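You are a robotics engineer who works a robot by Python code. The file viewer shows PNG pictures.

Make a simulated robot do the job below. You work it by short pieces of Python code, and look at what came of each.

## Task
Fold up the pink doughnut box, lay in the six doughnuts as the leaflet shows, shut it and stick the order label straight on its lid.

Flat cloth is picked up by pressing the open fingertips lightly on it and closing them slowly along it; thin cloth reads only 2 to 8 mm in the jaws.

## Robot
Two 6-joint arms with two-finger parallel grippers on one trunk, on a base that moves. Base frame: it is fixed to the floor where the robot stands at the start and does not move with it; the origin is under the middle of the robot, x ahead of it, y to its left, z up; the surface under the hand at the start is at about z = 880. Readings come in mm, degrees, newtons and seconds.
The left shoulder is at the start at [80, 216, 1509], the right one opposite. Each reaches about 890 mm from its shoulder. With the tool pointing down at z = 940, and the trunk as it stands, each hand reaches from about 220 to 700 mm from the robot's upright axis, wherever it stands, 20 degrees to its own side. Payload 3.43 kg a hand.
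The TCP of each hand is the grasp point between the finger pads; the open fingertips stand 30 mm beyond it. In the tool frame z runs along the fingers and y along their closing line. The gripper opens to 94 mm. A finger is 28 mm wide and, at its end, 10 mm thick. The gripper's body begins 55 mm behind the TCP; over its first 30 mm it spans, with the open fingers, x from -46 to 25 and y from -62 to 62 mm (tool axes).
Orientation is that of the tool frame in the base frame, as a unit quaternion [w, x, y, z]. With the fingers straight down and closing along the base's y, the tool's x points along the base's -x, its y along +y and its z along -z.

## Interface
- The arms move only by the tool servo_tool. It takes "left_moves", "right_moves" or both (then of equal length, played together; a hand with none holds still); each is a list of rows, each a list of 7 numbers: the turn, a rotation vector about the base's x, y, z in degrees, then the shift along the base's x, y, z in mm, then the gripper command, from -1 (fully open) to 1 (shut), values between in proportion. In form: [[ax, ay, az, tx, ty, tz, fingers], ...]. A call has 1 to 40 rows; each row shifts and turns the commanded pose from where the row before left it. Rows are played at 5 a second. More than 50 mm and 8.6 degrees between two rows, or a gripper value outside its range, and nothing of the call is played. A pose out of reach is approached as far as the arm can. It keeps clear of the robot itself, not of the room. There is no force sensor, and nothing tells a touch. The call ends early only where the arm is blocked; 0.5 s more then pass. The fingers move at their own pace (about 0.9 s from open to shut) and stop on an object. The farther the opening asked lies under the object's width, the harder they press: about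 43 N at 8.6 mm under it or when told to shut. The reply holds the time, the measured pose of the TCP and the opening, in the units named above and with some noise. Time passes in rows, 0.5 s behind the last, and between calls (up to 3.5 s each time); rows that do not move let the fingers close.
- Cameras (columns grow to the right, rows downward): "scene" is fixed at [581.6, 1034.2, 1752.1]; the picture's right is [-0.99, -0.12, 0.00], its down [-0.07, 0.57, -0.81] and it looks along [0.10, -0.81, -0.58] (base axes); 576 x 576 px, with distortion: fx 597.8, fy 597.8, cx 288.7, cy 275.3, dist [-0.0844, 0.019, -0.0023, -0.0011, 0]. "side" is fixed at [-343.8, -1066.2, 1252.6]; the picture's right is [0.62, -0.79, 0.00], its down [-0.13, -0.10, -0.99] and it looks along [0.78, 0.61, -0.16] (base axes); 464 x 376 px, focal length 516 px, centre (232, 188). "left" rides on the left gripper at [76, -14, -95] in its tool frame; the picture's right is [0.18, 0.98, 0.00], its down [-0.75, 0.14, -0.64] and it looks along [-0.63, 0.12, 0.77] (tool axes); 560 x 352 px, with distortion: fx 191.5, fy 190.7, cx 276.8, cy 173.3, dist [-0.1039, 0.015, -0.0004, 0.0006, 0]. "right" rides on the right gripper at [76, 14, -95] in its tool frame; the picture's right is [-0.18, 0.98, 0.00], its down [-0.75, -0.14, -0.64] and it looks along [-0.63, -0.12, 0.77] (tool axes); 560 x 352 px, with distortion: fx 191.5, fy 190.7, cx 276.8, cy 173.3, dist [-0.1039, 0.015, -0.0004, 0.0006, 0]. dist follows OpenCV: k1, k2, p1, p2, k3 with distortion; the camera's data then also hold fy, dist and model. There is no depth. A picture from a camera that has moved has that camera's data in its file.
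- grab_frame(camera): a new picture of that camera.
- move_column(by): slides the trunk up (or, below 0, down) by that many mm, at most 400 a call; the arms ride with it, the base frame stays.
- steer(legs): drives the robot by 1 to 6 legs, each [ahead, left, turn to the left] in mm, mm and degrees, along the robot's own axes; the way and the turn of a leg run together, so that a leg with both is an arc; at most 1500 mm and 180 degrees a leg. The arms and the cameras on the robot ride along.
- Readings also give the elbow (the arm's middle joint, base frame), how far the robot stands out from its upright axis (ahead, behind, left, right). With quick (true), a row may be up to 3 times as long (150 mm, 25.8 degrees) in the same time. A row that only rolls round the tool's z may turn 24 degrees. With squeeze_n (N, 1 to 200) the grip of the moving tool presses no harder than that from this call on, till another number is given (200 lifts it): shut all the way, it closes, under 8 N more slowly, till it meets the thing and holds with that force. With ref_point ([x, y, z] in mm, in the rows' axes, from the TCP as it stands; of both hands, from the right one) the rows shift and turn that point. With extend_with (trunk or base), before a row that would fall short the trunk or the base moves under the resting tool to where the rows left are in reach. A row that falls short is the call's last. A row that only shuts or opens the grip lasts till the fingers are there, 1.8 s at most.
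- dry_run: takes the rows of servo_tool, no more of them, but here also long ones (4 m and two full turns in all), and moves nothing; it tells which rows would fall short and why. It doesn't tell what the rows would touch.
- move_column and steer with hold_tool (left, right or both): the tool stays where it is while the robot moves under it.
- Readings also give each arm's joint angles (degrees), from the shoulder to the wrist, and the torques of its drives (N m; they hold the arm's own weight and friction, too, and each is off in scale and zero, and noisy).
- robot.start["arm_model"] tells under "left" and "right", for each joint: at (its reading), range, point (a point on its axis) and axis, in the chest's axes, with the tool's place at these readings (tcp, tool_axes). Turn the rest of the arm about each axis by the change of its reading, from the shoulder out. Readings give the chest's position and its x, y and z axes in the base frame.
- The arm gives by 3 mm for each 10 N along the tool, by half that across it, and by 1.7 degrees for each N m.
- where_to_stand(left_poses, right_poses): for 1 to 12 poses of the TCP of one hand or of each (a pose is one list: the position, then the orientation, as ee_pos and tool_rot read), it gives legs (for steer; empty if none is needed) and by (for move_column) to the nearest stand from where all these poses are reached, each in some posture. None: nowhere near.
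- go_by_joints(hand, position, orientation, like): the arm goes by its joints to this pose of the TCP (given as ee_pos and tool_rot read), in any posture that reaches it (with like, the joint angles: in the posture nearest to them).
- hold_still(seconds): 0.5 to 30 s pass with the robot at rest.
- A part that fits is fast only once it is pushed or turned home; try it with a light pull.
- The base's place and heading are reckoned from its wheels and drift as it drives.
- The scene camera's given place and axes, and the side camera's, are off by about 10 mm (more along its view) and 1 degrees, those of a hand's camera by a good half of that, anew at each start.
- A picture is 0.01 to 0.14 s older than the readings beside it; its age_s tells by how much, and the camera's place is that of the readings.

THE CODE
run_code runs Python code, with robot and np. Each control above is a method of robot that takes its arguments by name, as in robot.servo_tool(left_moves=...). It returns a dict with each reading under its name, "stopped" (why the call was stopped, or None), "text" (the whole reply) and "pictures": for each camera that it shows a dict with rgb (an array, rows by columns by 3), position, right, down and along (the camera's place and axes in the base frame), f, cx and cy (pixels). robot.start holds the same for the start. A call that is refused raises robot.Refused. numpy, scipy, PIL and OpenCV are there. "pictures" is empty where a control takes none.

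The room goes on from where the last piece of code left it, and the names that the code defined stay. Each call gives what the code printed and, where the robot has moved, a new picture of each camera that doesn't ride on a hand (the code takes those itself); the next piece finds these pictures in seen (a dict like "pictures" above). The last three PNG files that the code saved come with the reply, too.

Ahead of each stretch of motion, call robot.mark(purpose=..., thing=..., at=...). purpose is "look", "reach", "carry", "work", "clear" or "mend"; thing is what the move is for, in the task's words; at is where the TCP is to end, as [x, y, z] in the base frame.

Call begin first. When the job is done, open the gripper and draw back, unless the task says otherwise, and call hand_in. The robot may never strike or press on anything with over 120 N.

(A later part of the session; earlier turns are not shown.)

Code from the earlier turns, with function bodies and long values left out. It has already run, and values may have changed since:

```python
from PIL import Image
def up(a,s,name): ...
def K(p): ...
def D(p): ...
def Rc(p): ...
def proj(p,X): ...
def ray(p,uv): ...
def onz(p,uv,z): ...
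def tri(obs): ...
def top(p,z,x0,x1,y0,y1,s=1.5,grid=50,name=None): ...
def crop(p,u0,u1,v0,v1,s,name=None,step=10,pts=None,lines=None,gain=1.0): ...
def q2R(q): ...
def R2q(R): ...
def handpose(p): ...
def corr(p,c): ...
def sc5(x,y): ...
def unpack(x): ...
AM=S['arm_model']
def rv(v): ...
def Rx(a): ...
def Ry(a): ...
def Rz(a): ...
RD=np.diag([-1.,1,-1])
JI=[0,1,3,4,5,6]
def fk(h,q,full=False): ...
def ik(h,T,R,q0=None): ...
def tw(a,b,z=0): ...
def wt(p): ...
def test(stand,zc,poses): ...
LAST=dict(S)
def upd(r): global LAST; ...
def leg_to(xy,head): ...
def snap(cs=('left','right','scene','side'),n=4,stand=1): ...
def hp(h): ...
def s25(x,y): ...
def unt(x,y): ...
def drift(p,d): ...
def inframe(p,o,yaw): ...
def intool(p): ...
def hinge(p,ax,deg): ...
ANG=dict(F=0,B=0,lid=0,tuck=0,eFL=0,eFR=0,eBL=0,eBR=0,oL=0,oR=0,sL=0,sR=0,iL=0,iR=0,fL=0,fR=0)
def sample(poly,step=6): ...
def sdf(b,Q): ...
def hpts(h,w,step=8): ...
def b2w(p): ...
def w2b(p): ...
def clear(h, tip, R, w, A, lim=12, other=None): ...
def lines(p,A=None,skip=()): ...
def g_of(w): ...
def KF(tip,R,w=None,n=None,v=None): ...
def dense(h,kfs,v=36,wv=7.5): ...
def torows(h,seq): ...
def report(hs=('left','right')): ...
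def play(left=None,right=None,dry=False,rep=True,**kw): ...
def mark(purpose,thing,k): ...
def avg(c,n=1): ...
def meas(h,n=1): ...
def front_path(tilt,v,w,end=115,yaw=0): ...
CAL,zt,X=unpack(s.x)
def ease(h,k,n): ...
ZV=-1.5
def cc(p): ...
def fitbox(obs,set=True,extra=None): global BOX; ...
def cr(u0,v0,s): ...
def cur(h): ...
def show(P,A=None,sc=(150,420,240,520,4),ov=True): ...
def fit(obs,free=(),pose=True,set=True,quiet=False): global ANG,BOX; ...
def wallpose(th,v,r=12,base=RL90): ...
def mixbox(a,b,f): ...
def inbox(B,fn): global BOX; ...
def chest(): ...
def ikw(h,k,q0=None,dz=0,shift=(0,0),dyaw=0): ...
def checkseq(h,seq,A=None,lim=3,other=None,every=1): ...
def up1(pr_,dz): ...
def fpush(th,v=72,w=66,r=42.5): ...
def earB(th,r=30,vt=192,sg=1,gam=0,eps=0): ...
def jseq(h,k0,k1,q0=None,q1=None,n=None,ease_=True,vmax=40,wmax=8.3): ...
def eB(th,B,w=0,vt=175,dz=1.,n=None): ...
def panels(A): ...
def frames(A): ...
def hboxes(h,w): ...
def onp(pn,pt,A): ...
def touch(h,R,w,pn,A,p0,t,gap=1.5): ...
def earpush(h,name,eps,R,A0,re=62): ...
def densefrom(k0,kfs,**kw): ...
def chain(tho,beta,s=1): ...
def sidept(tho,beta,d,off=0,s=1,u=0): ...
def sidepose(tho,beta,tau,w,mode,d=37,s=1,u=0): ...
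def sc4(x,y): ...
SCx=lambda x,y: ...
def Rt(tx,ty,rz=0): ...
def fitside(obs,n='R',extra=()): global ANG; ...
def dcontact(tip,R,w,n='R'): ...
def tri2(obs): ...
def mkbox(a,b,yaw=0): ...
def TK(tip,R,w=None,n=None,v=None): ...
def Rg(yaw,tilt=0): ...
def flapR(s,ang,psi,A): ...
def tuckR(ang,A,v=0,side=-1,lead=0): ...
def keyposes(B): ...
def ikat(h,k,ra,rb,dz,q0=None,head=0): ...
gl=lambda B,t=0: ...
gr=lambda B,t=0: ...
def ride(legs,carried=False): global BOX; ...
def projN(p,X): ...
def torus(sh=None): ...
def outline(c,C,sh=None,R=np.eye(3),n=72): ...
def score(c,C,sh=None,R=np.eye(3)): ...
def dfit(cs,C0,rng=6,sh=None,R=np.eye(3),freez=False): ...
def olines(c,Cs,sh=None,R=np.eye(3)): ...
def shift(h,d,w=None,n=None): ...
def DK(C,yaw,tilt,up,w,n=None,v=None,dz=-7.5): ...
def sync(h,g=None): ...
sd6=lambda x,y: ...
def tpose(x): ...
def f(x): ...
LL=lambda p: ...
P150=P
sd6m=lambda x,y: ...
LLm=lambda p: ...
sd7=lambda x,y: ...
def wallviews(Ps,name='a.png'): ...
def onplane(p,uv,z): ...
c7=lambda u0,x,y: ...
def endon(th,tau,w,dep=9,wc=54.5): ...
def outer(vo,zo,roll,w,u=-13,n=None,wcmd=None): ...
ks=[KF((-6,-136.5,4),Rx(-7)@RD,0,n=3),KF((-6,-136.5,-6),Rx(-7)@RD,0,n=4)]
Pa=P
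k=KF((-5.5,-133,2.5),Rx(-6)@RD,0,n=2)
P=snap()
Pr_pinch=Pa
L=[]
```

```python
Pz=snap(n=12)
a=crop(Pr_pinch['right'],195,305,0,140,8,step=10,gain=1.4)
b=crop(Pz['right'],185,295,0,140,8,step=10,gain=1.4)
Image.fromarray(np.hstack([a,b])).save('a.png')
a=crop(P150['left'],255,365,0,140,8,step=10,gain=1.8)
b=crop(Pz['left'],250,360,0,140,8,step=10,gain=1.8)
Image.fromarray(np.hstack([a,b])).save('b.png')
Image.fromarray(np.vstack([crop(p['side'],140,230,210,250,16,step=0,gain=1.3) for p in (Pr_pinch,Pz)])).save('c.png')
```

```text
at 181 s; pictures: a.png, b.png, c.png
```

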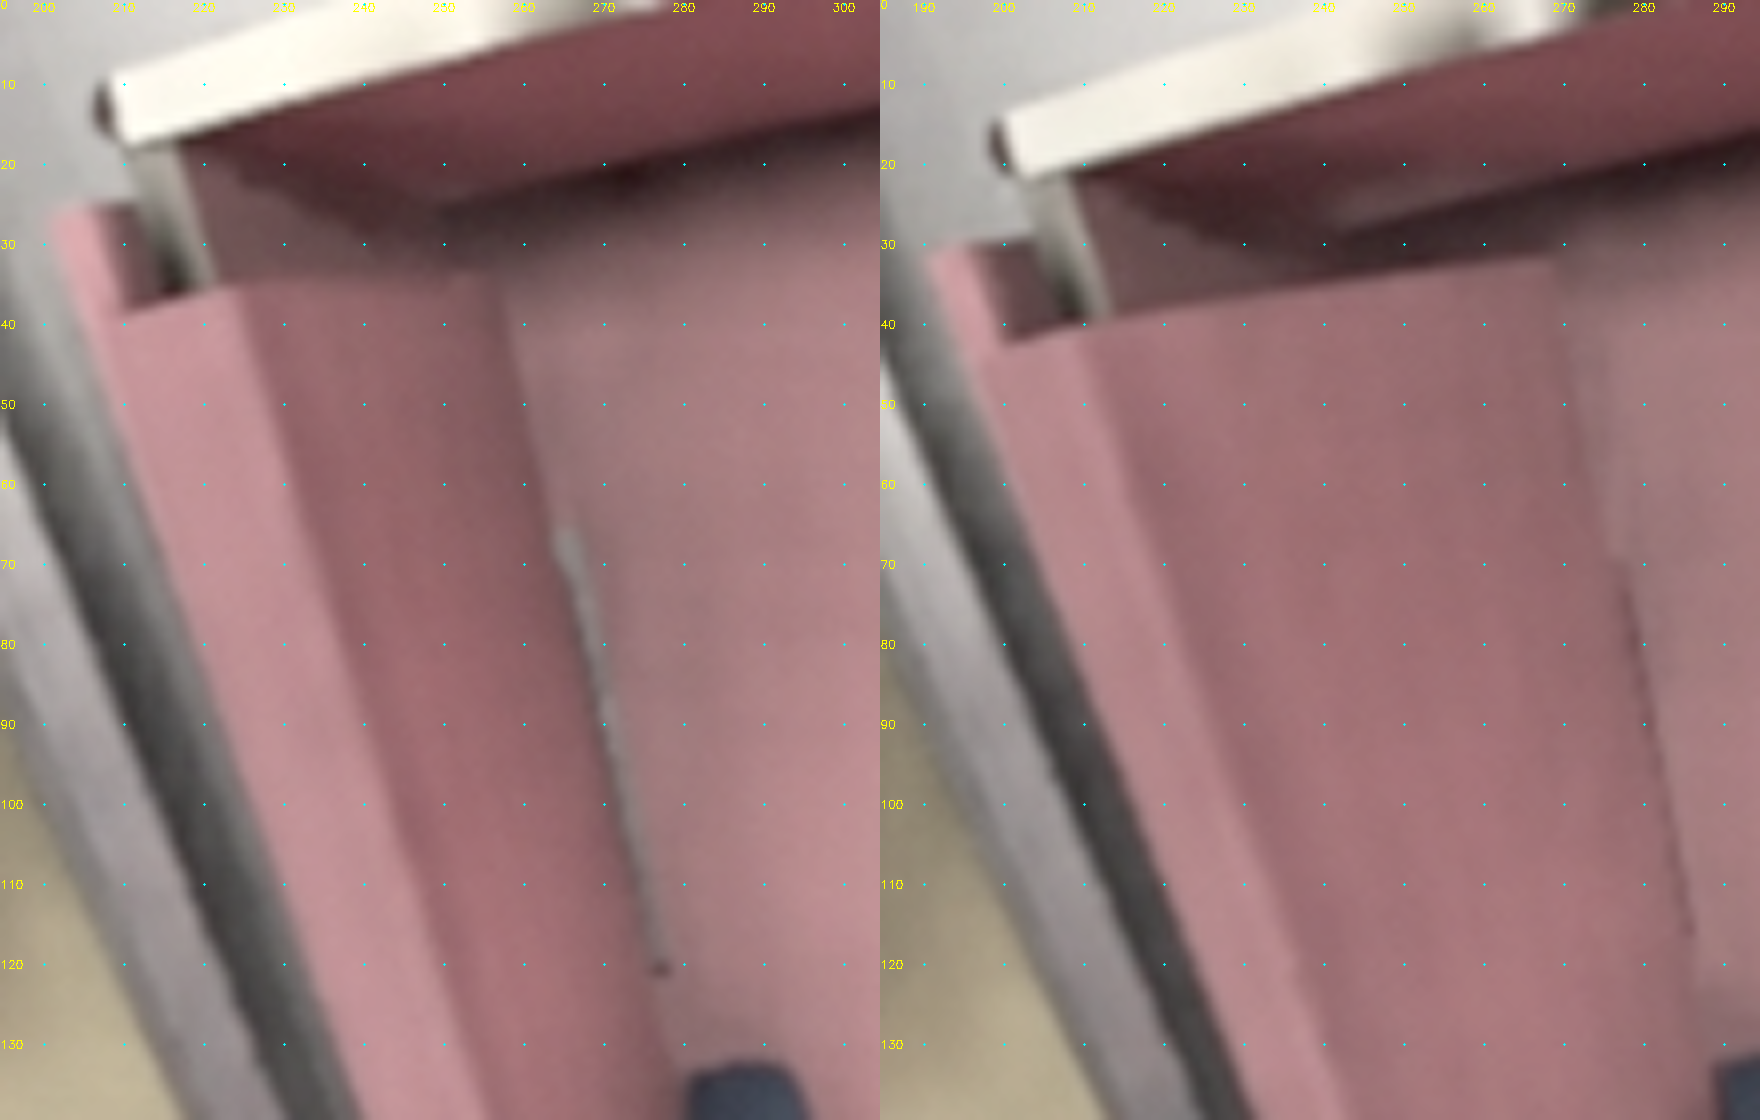

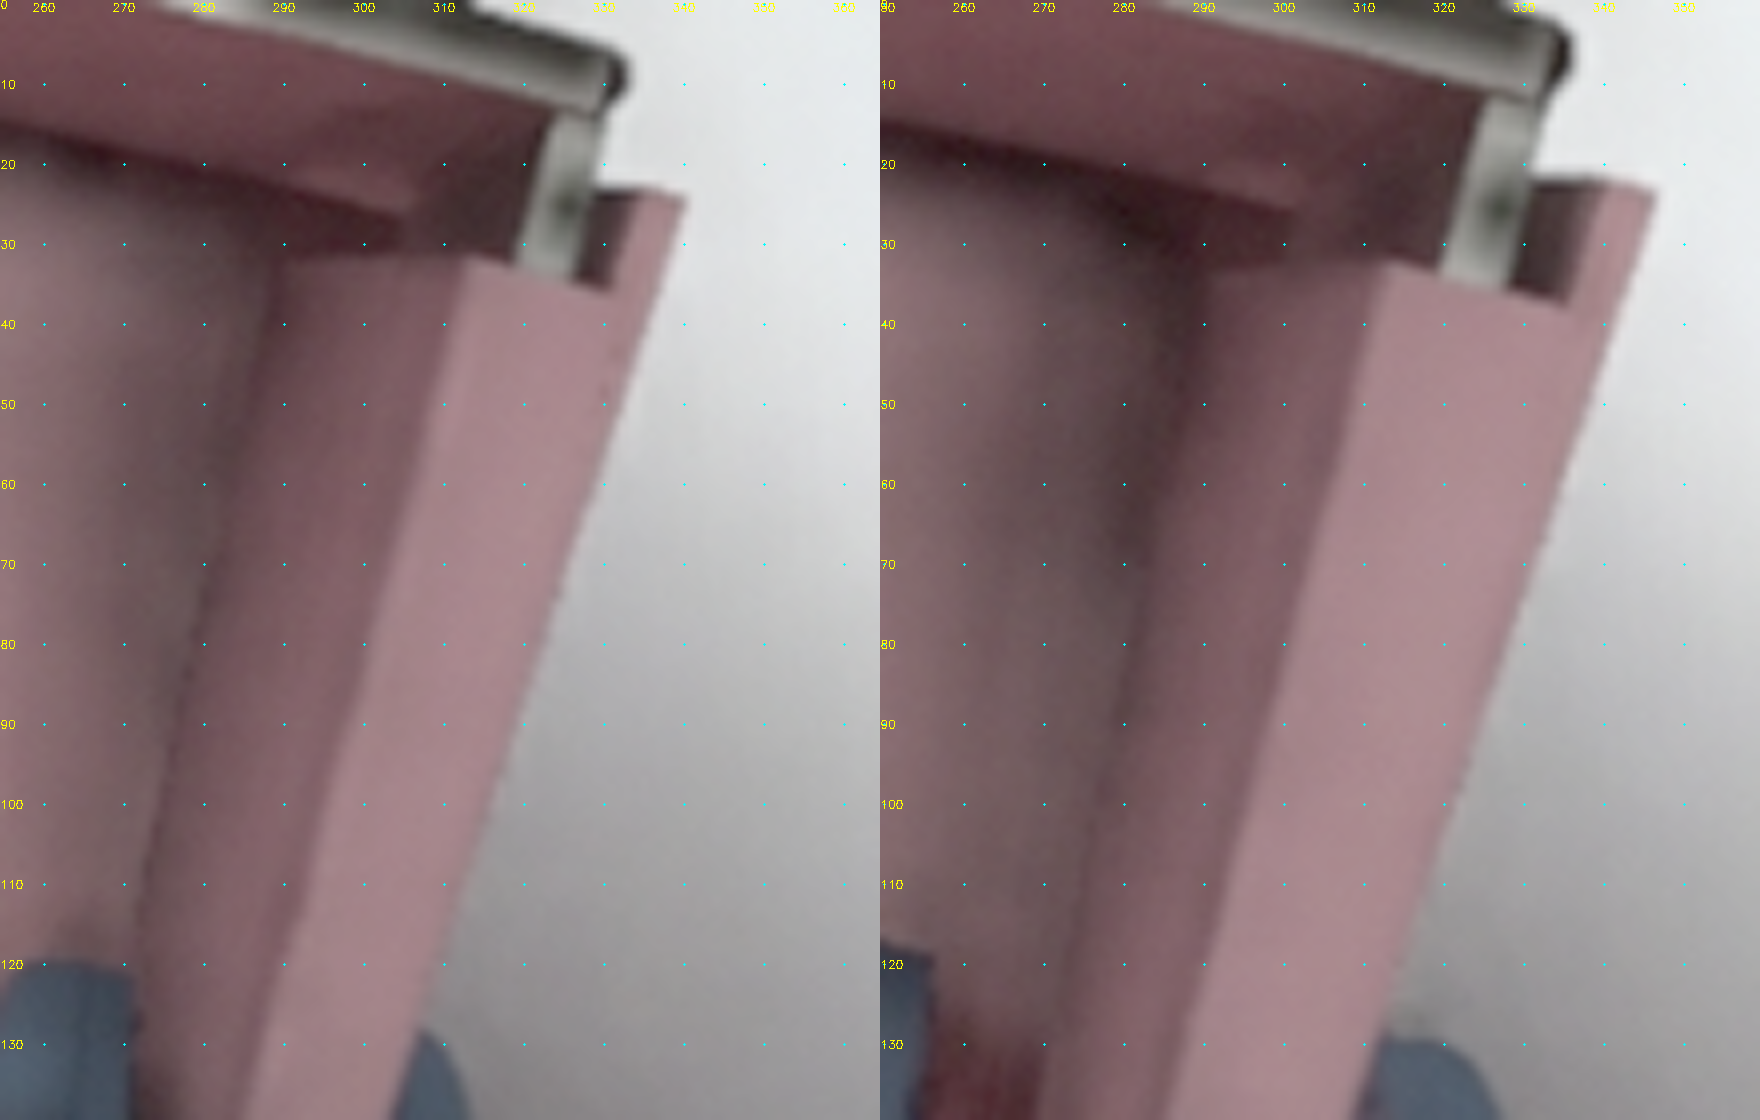

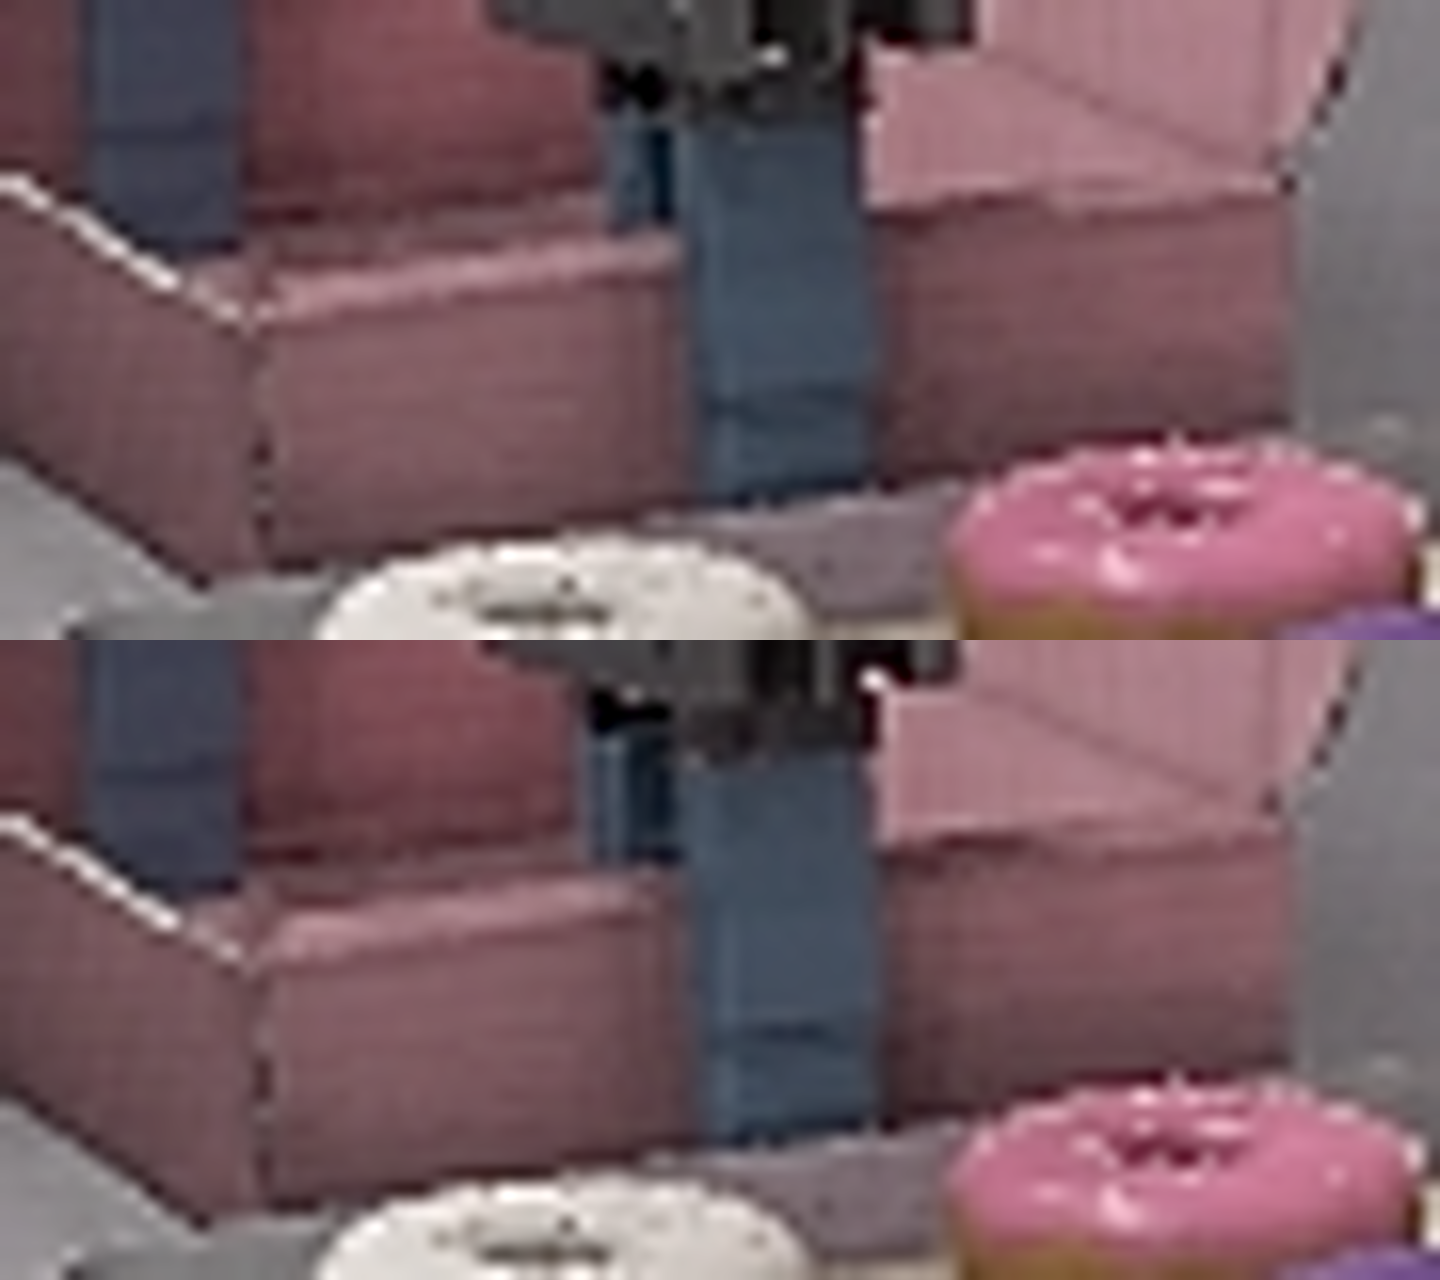

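```python
def pts(p,d):
    print(' cam',w2b(cc(p)['position']).round(1))
    for n,(uv,z) in d.items(): print('  ',n,onplane(p,uv,z).round(1))
pts(Pr_pinch['right'],dict(outer_out=((201,26),55),outer_in=((206.5,25.2),55),spine_out=((209.5,39),55),spine_in=((224.3,35.3),55),ear_out=((210.5,17.5),53),ear_in=((216.5,16.5),53),foot=((256.5,33.5),3),slot_f=((266.5,64.5),1.5),slot_f2=((263.5,65),1.5),slot_b=((278.5,121),1.5),floorcorner=((249,25.5),1.5),Fout=((208,9),53)))
pts(Pz['right'],dict(outer_out=((190,31.5),55),outer_in=((195.5,30.5),55),spine_out=((199.5,43),55),spine_in=((210,40),55),ear_out=((202.5,22),53),ear_in=((208.3,20.7),53),foot=((268.5,31.5),5),floorcorner=((242,28.5),1.5)))
pts(Pz['left'],dict(outer_out=((346.8,23.3),55),outer_in=((339.5,21.7),55),spine_out=((335.5,37.5),55),spine_in=((312.5,32),55),ear_out=((332.5,13),53),ear_in=((325,11.5),53),foot=((290,33.5),3),floorcorner=((302,26),1.5)))
pts(P150['left'],dict(outer_out=((340.2,24),55),outer_in=((334.3,23),55),spine_out=((331,36),55),spine_in=((312.5,31.3),55),ear_out=((329.8,15),53),ear_in=((323.3,13.5),53),foot=((288.5,32.5),3),floorcorner=((305.5,26.5),1.5)))
print(CAL,ZV)
```

```text
cam [ -85.6 -103.4  125.1]
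   outer_out [ -89.7 -133.7   55. ]
   outer_in [ -89.4 -131.8   55. ]
   spine_out [ -85.5 -132.3   55. ]
   spine_in [ -85.5 -127.1   55. ]
   ear_out [ -91.3 -130.6   53. ]
   ear_in [ -91.1 -128.5   53. ]
   foot [ -82.6 -126.7    3. ]
   slot_f [ -65.8 -124.8    1.5]
   slot_f2 [ -65.8 -126.7    1.5]
   slot_b [ -28.7 -124.2    1.5]
   floorcorner [ -87.1 -130.1    1.5]
   Fout [ -93.7 -130.6   53. ]
 cam [ -84.7 -102.   127.8]
   outer_out [ -88.8 -136.3   55. ]
   outer_in [ -88.6 -134.3   55. ]
   spine_out [ -84.8 -134.4   55. ]
   spine_in [ -84.8 -130.5   55. ]
   ear_out [ -90.5 -131.8   53. ]
   ear_in [ -90.4 -129.7   53. ]
   foot [ -82.1 -116.6    5. ]
   floorcorner [ -86.4 -131.2    1.5]
 cam [-89.9 117.4 116. ]
   outer_out [-94.3 136.6  55. ]
   outer_in [-94.1 134.5  55. ]
   spine_out [-90.4 134.8  55. ]
   spine_in [-90.1 128.3  55. ]
   ear_out [-95.7 132.5  53. ]
   ear_in [-95.6 130.5  53. ]
   foot [-87.2 126.9   3. ]
   floorcorner [-91.7 132.    1.5]
 cam [-90.  126.8 127.2]
   outer_out [-94.4 145.2  55. ]
   outer_in [-94.2 143.3  55. ]
   spine_out [-90.5 143.5  55. ]
   spine_in [-90.4 137.4  55. ]
   ear_out [-96.1 141.6  53. ]
   ear_in [-95.9 139.5  53. ]
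   foot [-87.1 132.5   3. ]
   floorcorner [-92.  140.9   1.5]
{'scene': array([ 2.93,  1.5 , -8.73,  0.35, -0.18,  0.42]), 'side': array([ 8.16,  4.4 ,  0.87,  0.  ,  0.24, -0.77]), 'left': array([-2.82,  0.96, 16.69, -0.19, -0.34,  0.33]), 'right': array([ 2.37, -3.42, -1.84, -0.2 , -0.26, -0.1 ])} -1.5
at 181 s; pictures: none, as the robot has not moved
```

```python
k0=KF((-5.5,-131.5,13),Rx(-6)@RD,24,n=2)
k1=KF((-5.5,-134.3,13),Rx(-7)@RD,0,n=3); k2=KF((-5.5,-134.8,-12),Rx(-7)@RD,0,n=5)
mark('mend','right side wall of the doughnut box',k2)
play(right=[k0,k1,dict(k1,n=1)],squeeze_n=200); Pa=snap()
if LAST['right_gripper_width']<15:
    play(right=[k2]); P=snap()
    Image.fromarray(np.hstack([crop(p['right'],195,305,0,140,8,step=10,gain=1.4) for p in (Pa,P)])).save('a.png')
```

```text
t 182.0 chest z 1507.1
left tip(box) [-25.33 135.38   2.69] meas-cmd [ 0.67  0.2  10.7 ] rot [-0.76 -0.28 -0.14] w 34.3 q [ -4.   6.  84.  -1. -91.   3.]
right tip(box) [  -5.62 -132.9    14.53] meas-cmd [-0.13  0.55  1.62] rot [1.64 0.03 0.5 ] w 13.4 q [-22.  13.  78.  -5. -93.  23.]
t 183.5 chest z 1506.2
left tip(box) [-25.33 135.29   2.26] meas-cmd [ 0.39 -0.1  10.26] rot [-0.35 -0.83 -0.07] w 34.3 q [ -4.   7.  84.  -2. -90.   3.]
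right tip(box) [  -5.09 -133.74    8.71] meas-cmd [ 0.32 -0.19 20.84] rot [ 2.38 -0.12  0.48] w 13.6 q [-21.  14.  76.  -4. -91.  23.]
at 184 s; pictures: scene, side, a.png
```

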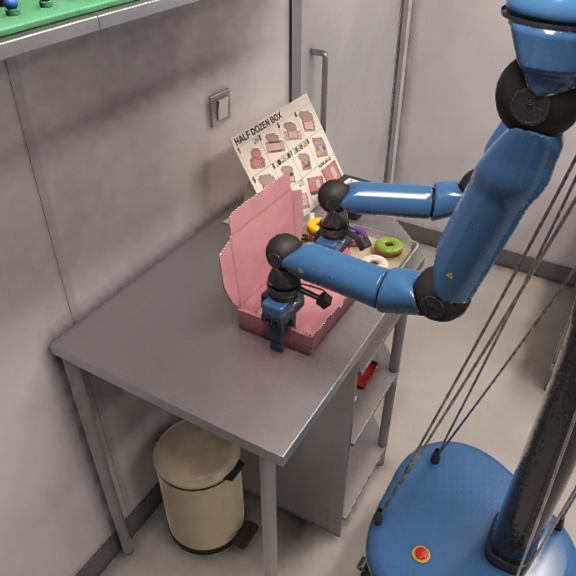

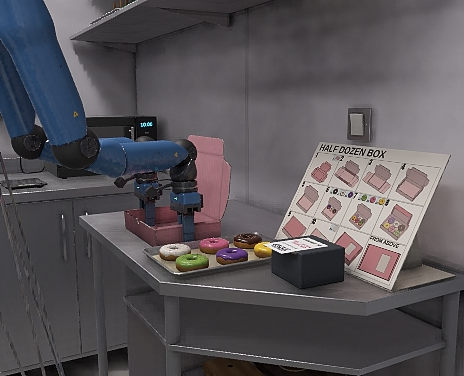

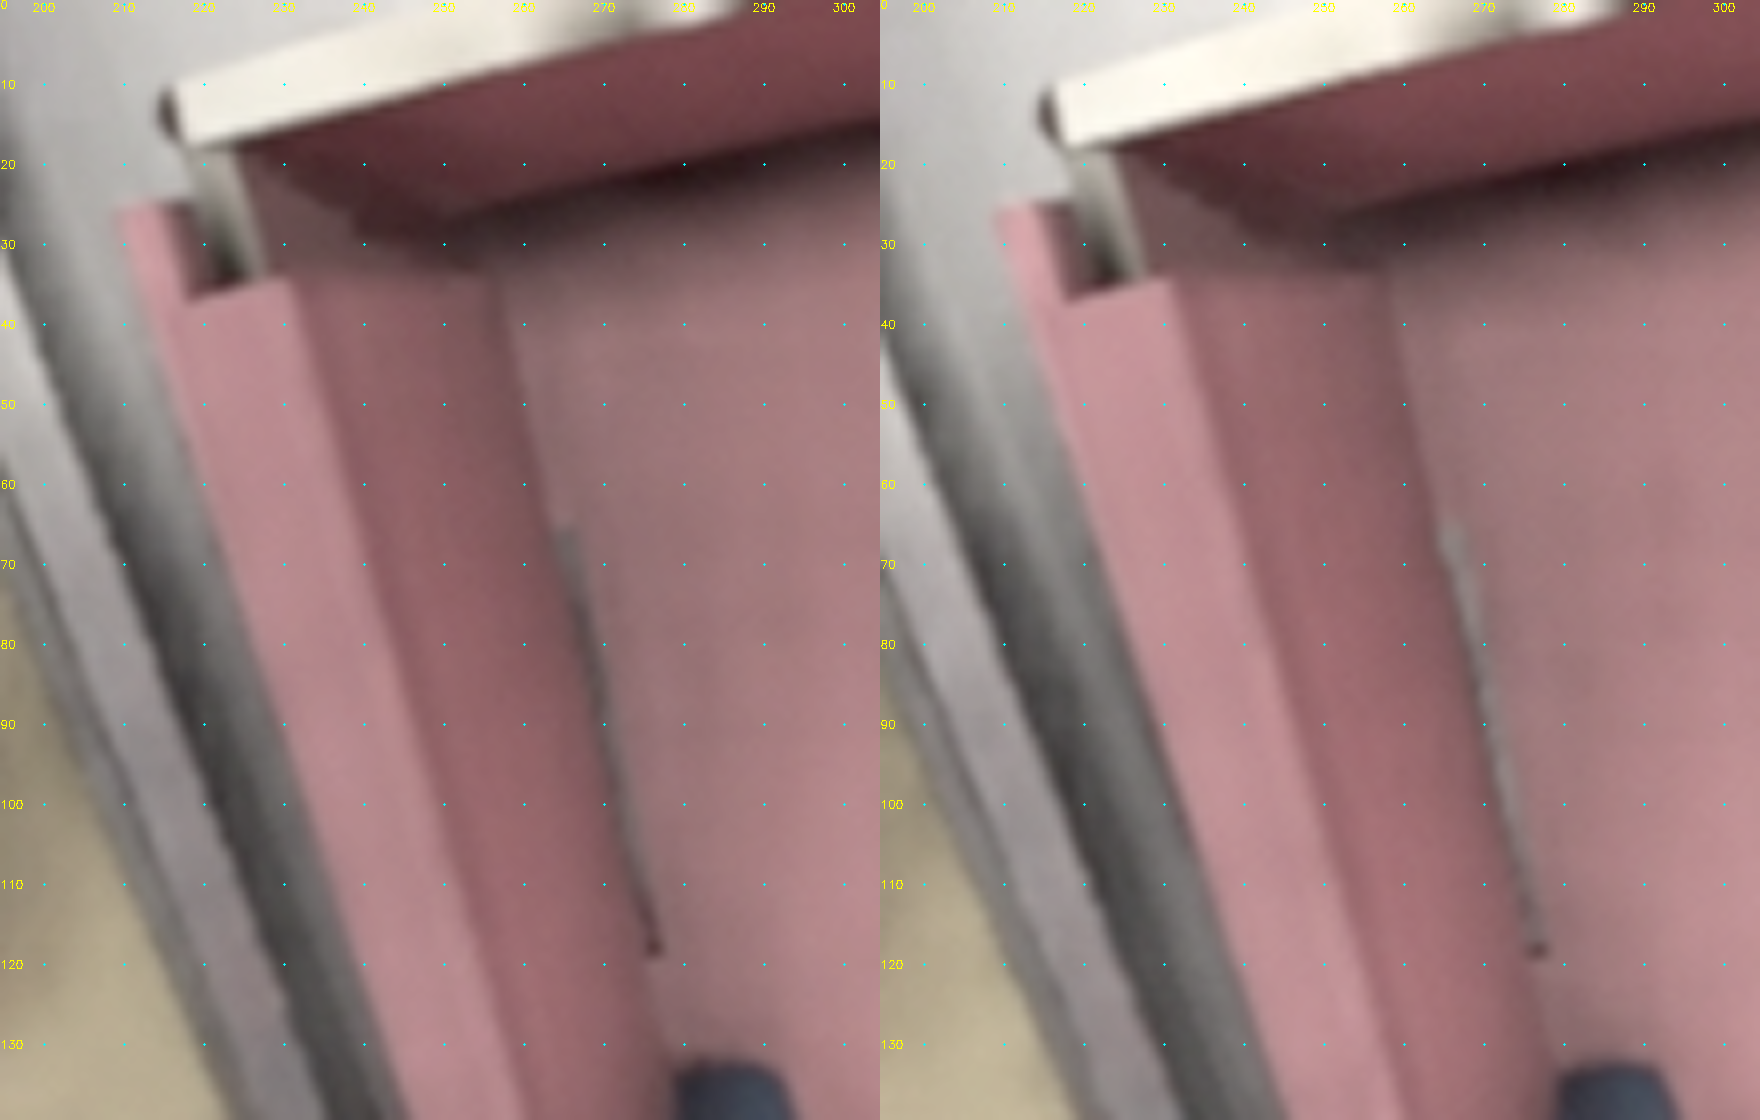

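```python
Pr2=P
ims=[]
for n in ('P2','P3','P5','P8','P13','P15','P16','P20','P22'):
    ims.append(globals()[n]['right']['rgb'])
Image.fromarray(np.vstack([np.hstack(ims[i:i+3]) for i in (0,3,6)])).save('a.png')
ims=[]
for n in ('P0','P1','P2','P6','P13','P15','P19','P21','P22'):
    ims.append(globals()[n]['left']['rgb'])
Image.fromarray(np.vstack([np.hstack(ims[i:i+3]) for i in (0,3,6)])).save('b.png')
```

```text
at 184 s; pictures: a.png, b.png
```

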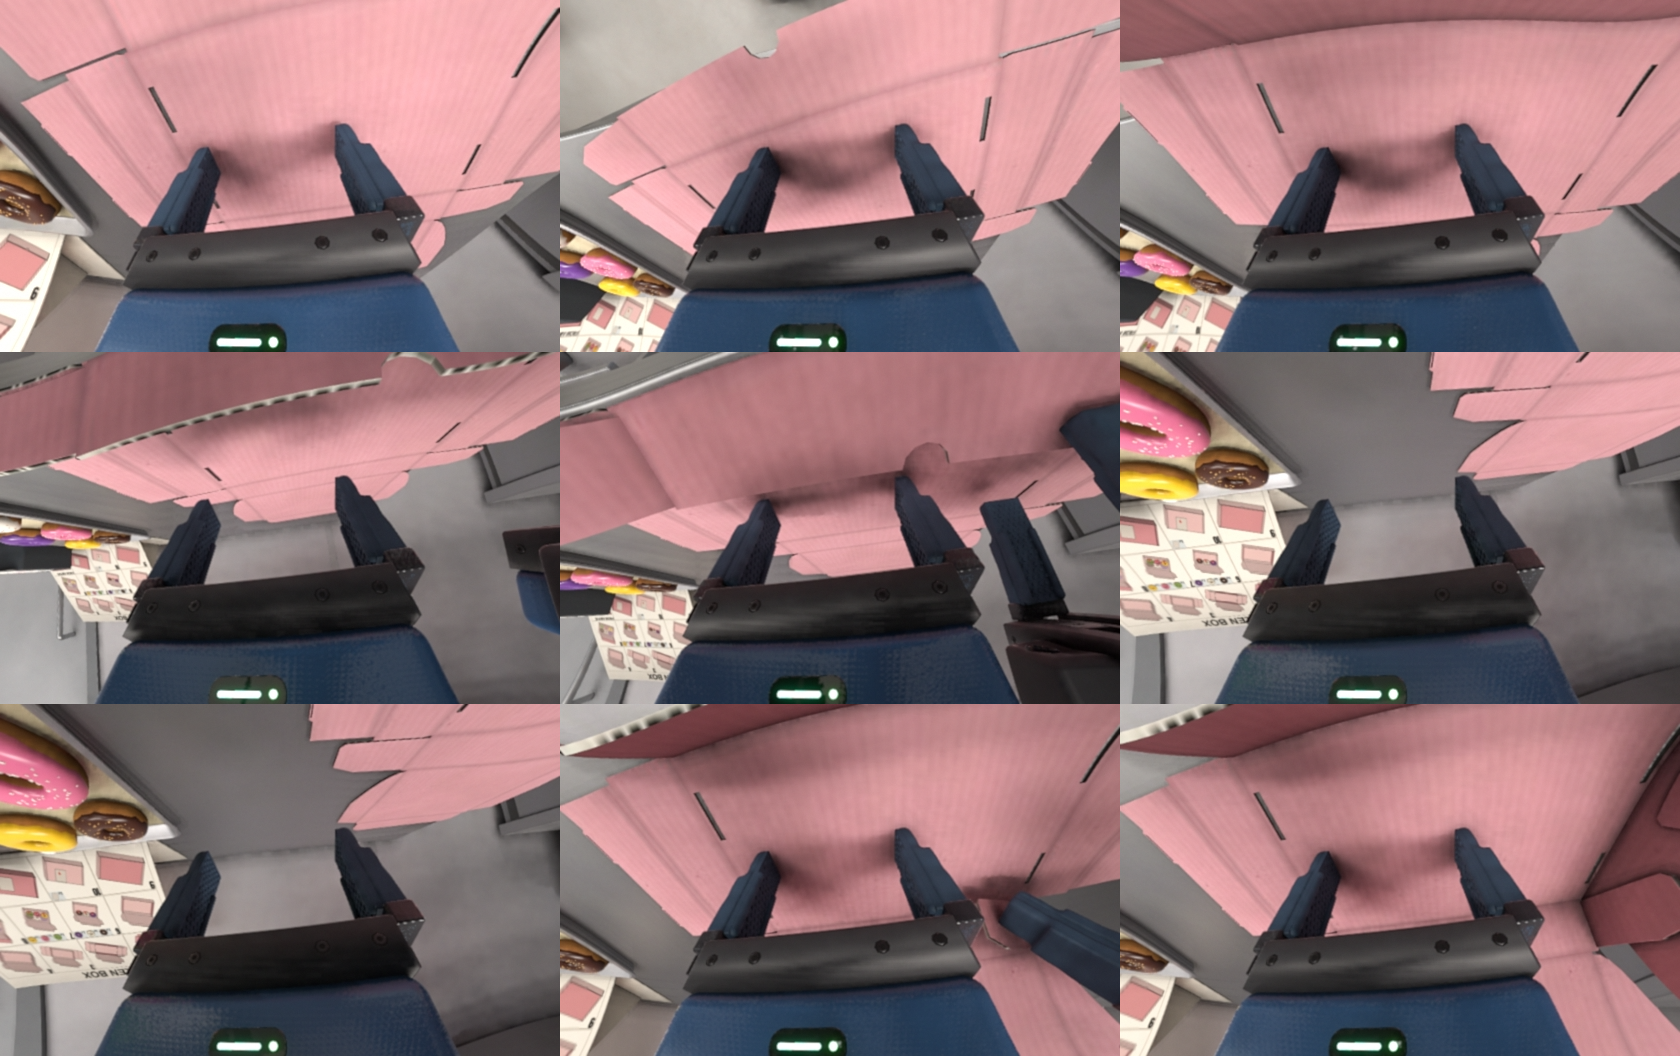

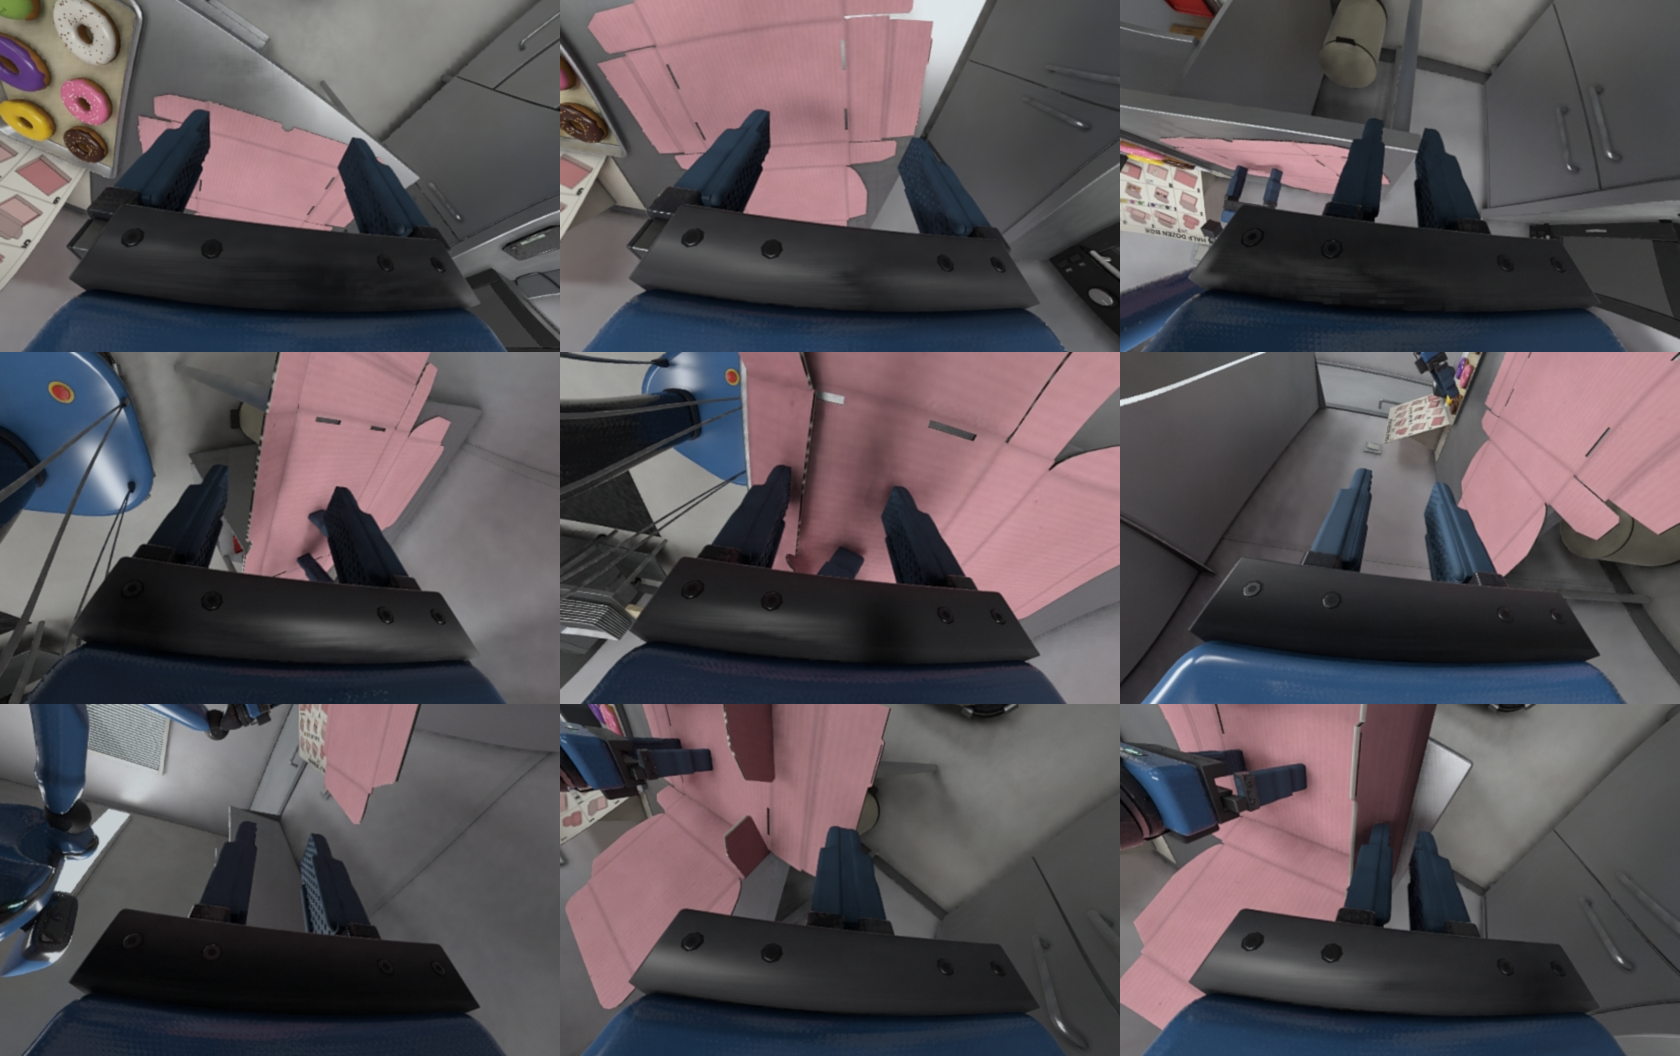

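```python
k3=KF((-5.5,-134.8,-20),Rx(-7)@RD,0,n=4)
play(right=[k3],squeeze_n=24); P=snap()
Image.fromarray(np.hstack([crop(p['right'],195,305,0,140,8,step=10,gain=1.4) for p in (Pr2,P)])).save('a.png')
print(LAST['right_joint torques'])
```

```text
t 184.5 chest z 1506.0
left tip(box) [-25.77 135.28   2.24] meas-cmd [-0.04 -0.12 10.24] rot [-0.34 -0.82  0.03] w 34.0 q [ -4.   7.  84.  -2. -90.   3.]
right tip(box) [  -3.99 -133.6     2.45] meas-cmd [ 1.06 -0.05 22.57] rot [ 2.39 -0.83  0.38] w 14.6 q [-21.  14.  75.  -4. -90.  23.]
[-4.05, 0.07, -0.55, -4.41, 0.99, 3.44, 0.16]
at 185 s; pictures: scene, side, a.png
```

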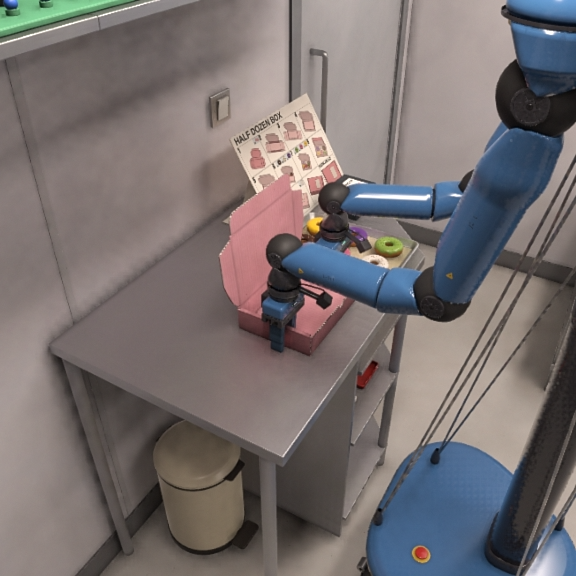

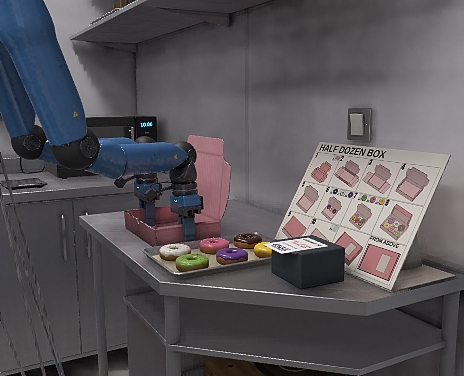

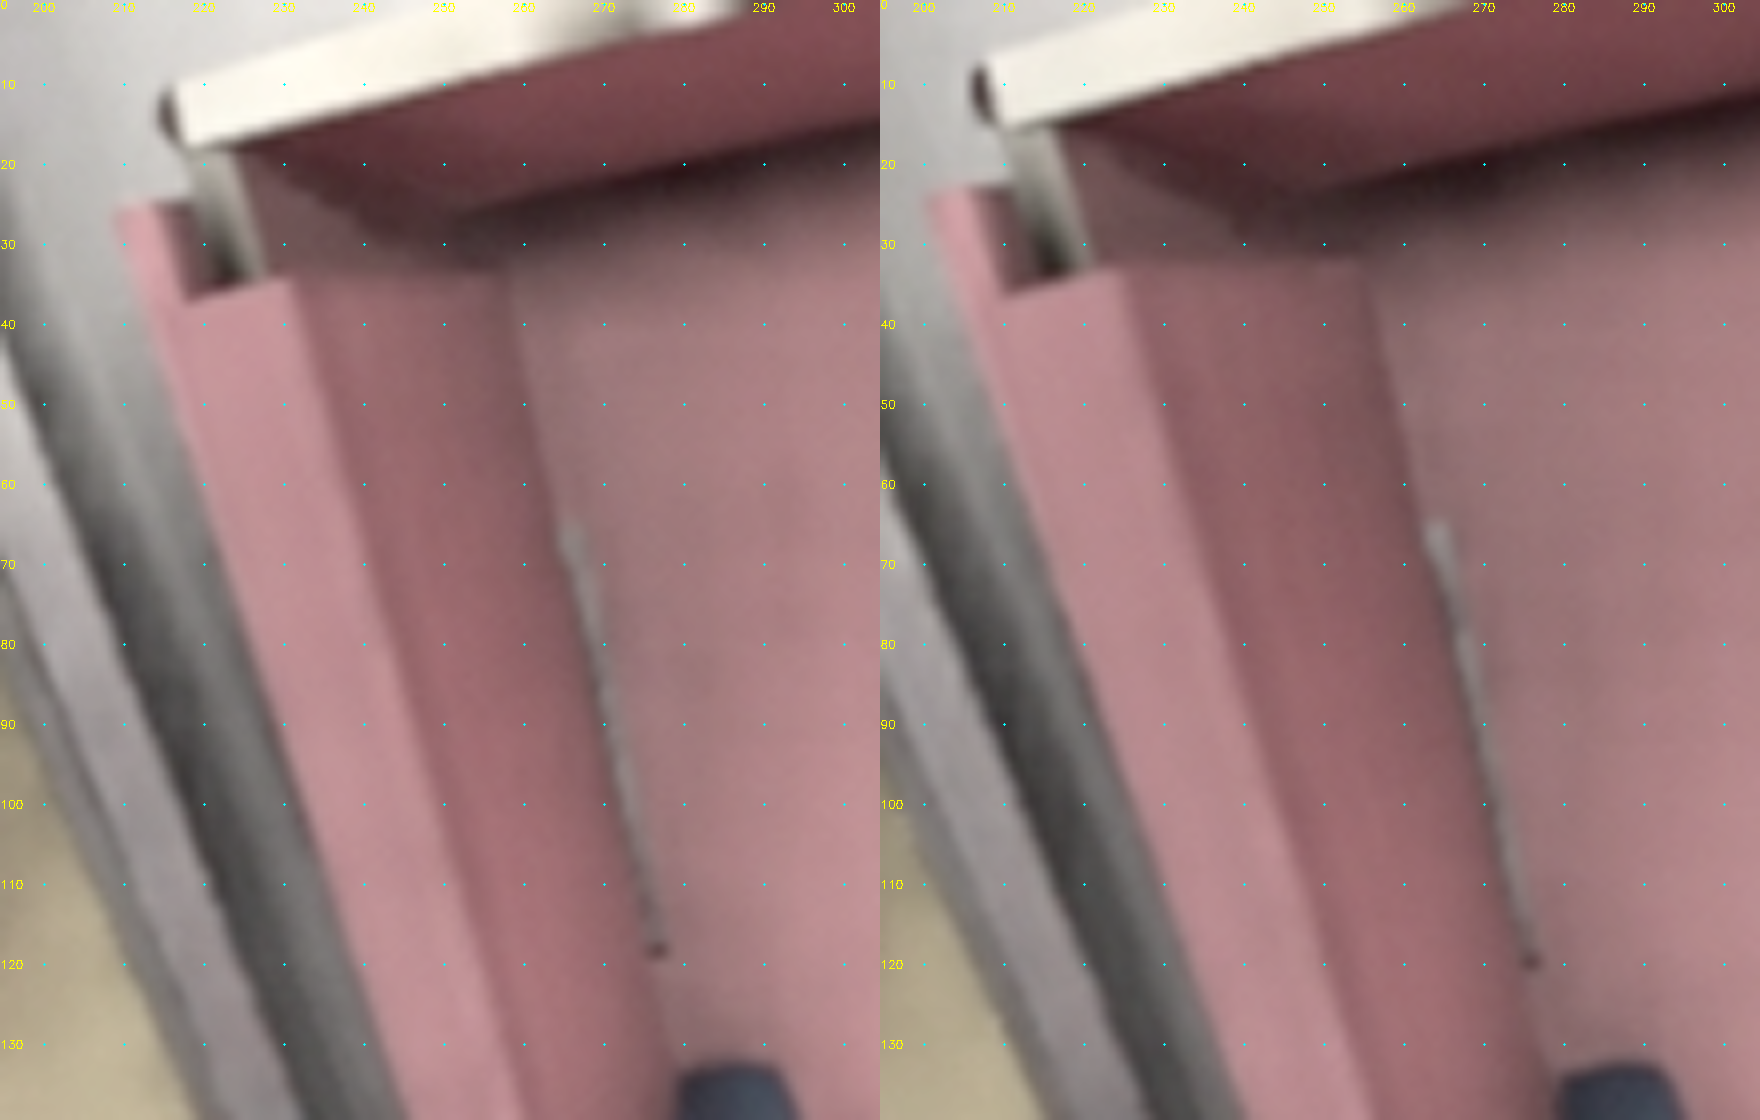

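```python
Pr3=P
print(JI)
for h in ('left','right'):
    m=robot.start['arm_model'][h]
    print(h,[ (j.get('range')) for j in (m['joints'] if 'joints' in m else [])] if isinstance(m,dict) else m)
print(w2b(np.array(LAST['left_elbow'])) if 'left_elbow' in LAST else LAST.keys())
```

```text
[0, 1, 3, 4, 5, 6]
left []
right []
[-335.51  141.93  269.  ]
at 185 s; pictures: none, as the robot has not moved
```

```python
ANG.update(chain(90,180,-1))
from scipy.spatial import cKDTree
def armpts(h,q):
    c,A=chest(); T,R,pts=fk(h,q,True); return [w2b(c+A@p) for p in pts]
print(np.array(armpts('right',LAST['right_joint angles'])).round(0)); print(w2b(np.array(LAST['right_elbow'])))
print(np.array(AM['left']['range']))
def segd(Q,a,b):
    t=np.clip((Q-a)@(b-a)/((b-a)@(b-a)),0,1); return np.linalg.norm(Q-a-t[:,None]*(b-a),axis=1)
HP={(h,w):hpts(h,w,10) for h in ('left','right') for w in (0,14)}
def pair(tl,Rl,tr,Rr,wl=0,wr=14):
    ql,el=ikw('left',KF(tl,Rl)); qr,er=ikw('right',KF(tr,Rr))
    al,ar=armpts('left',ql),armpts('right',qr)
    Ql=tl-30*Rl[:,2]+HP['left',wl]@Rl.T; Qr=tr-30*Rr[:,2]+HP['right',wr]@Rr.T
    d={k:sdf(b,(Ql-(tr-30*Rr[:,2]))@Rr).min() for k,b in hboxes('right',wr).items()}
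    kk=min(d,key=d.get)
    f1=segd(Ql,ar[3],ar[5]).min()-45; f2=segd(Qr,al[3],al[5]).min()-45
    f3=segd(al[3]+(al[5]-al[3])*np.linspace(0,1,20)[:,None],ar[3],ar[5]).min()-90
    return kk,round(d[kk],1),round(f1),round(f2),round(f3),round(el,1),ql[JI].round()
for ur in (-4,25,45):
  for ul in (-70,):
    for tau,pit,yaw in ((25,20,0),(35,20,0),(35,30,0),(45,25,0),(45,35,0),(55,30,0),(35,20,-30),(45,20,-30),(45,20,30),(55,10,-60),(55,10,60)):
        Rl=Rx(-tau)@Ry(-pit)@Rz(yaw)@RD
        print(ur,ul,tau,pit,yaw,pair(np.array([ul,-128,62.]),Rl,np.array([ur,-133,2.]),Rx(-5)@RD))
```

```text
[[-413. -289.  727.]
 [-412. -289.  625.]
 [-388. -279.  520.]
 [-299. -241.  282.]
 [-207. -201.  243.]
 [  -8. -116.  237.]
 [  -7. -121.  167.]]
[-290.33 -240.45  280.3 ]
[[-107.  107.]
 [ -66.  124.]
 [   0.    0.]
 [   2.  147.]
 [-164.  164.]
 [-115.  115.]
 [-172.  172.]]
-4 -70 25 20 0 ('cam', np.float64(-18.2), -2, 67, 40, 0.0, array([-35.,  -5., 101.,  10., -66.,  36.]))
-4 -70 35 20 0 ('cam', np.float64(-19.1), 17, 74, 70, 0.0, array([-30.,  -7., 100.,  22., -59.,  29.]))
-4 -70 35 30 0 ('cam', np.float64(-18.4), 27, 75, 78, 0.0, array([-35., -11., 102.,  12., -47.,  38.]))
-4 -70 45 25 0 ('cam', np.float64(-14.6), 39, 83, 103, 0.0, array([-27., -11.,  98.,  33., -47.,  22.]))
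-4 -70 45 35 0 ('cam', np.float64(-12.9), 47, 87, 109, 0.0, array([-34., -14.,  99.,  21., -32.,  34.]))
-4 -70 55 30 0 ('cam', np.float64(-7.8), 56, 97, 134, 0.0, array([-26., -14.,  94.,  50., -36.,  10.]))
-4 -70 35 20 -30 ('cam', np.float64(-20.3), 26, 74, 70, 0.0, array([-30.,  -7., 100.,  22., -59.,  -1.]))
-4 -70 45 20 -30 ('cam', np.float64(-12.9), 44, 83, 100, 0.0, array([-25.,  -9.,  97.,  37., -54., -11.]))
-4 -70 45 20 30 ('cam', np.float64(-14.7), 38, 83, 100, 0.0, array([-25.,  -9.,  97.,  37., -54.,  49.]))
-4 -70 55 10 -60 ('cam', np.float64(-3.4), 61, 103, 117, 0.0, array([-17.,  -4.,  88.,  55., -65., -56.]))
-4 -70 55 10 60 ('cam', np.float64(-2.5), 14, 103, 117, 0.0, array([-17.,  -4.,  88.,  55., -65.,  64.]))
25 -70 25 20 0 ('cam', np.float64(-14.2), 10, 82, 48, 0.0, array([-35.,  -5., 101.,  10., -66.,  36.]))
25 -70 35 20 0 ('cam', np.float64(-11.4), 29, 85, 80, 0.0, array([-30.,  -7., 100.,  22., -59.,  29.]))
25 -70 35 30 0 ('cam', np.float64(-5.3), 39, 95, 87, 0.0, array([-35., -11., 102.,  12., -47.,  38.]))
25 -70 45 25 0 ('cam', np.float64(-4.2), 51, 98, 114, 0.0, array([-27., -11.,  98.,  33., -47.,  22.]))
25 -70 45 35 0 ('cam', np.float64(5.1), 58, 108, 120, 0.0, array([-34., -14.,  99.,  21., -32.,  34.]))
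25 -70 55 30 0 ('cam', np.float64(2.6), 67, 113, 145, 0.0, array([-26., -14.,  94.,  50., -36.,  10.]))
25 -70 35 20 -30 ('cam', np.float64(-12.1), 38, 85, 80, 0.0, array([-30.,  -7., 100.,  22., -59.,  -1.]))
25 -70 45 20 -30 ('cam', np.float64(-9.2), 56, 94, 110, 0.0, array([-25.,  -9.,  97.,  37., -54., -11.]))
25 -70 45 20 30 ('cam', np.float64(-9.7), 50, 94, 110, 0.0, array([-25.,  -9.,  97.,  37., -54.,  49.]))
25 -70 55 10 -60 ('cam', np.float64(-3.4), 72, 105, 129, 0.0, array([-17.,  -4.,  88.,  55., -65., -56.]))
25 -70 55 10 60 ('cam', np.float64(-2.5), 26, 105, 129, 0.0, array([-17.,  -4.,  88.,  55., -65.,  64.]))
45 -70 25 20 0 ('cam', np.float64(-11.2), 19, 93, 53, 0.0, array([-35.,  -5., 101.,  10., -66.,  36.]))
45 -70 35 20 0 ('cam', np.float64(-5.8), 38, 96, 86, 0.0, array([-30.,  -7., 100.,  22., -59.,  29.]))
45 -70 35 30 0 ('cam', np.float64(5.7), 49, 110, 94, 0.0, array([-35., -11., 102.,  12., -47.,  38.]))
45 -70 45 25 0 ('cam', np.float64(10.2), 60, 110, 121, 0.0, array([-27., -11.,  98.,  33., -47.,  22.]))
45 -70 45 35 0 ('cam', np.float64(17.3), 68, 124, 128, 0.0, array([-34., -14.,  99.,  21., -32.,  34.]))
45 -70 55 30 0 ('cam', np.float64(17.1), 76, 127, 153, 0.0, array([-26., -14.,  94.,  50., -36.,  10.]))
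45 -70 35 20 -30 ('cam', np.float64(-5.4), 48, 96, 86, 0.0, array([-30.,  -7., 100.,  22., -59.,  -1.]))
45 -70 45 20 -30 ('cam', np.float64(-0.7), 66, 104, 117, 0.0, array([-25.,  -9.,  97.,  37., -54., -11.]))
45 -70 45 20 30 ('cam', np.float64(-3.8), 59, 104, 117, 0.0, array([-25.,  -9.,  97.,  37., -54.,  49.]))
45 -70 55 10 -60 ('cam', np.float64(3.8), 81, 109, 136, 0.0, array([-17.,  -4.,  88.,  55., -65., -56.]))
45 -70 55 10 60 ('cam', np.float64(-0.1), 36, 109, 136, 0.0, array([-17.,  -4.,  88.,  55., -65.,  64.]))
at 185 s; pictures: none, as the robot has not moved
```

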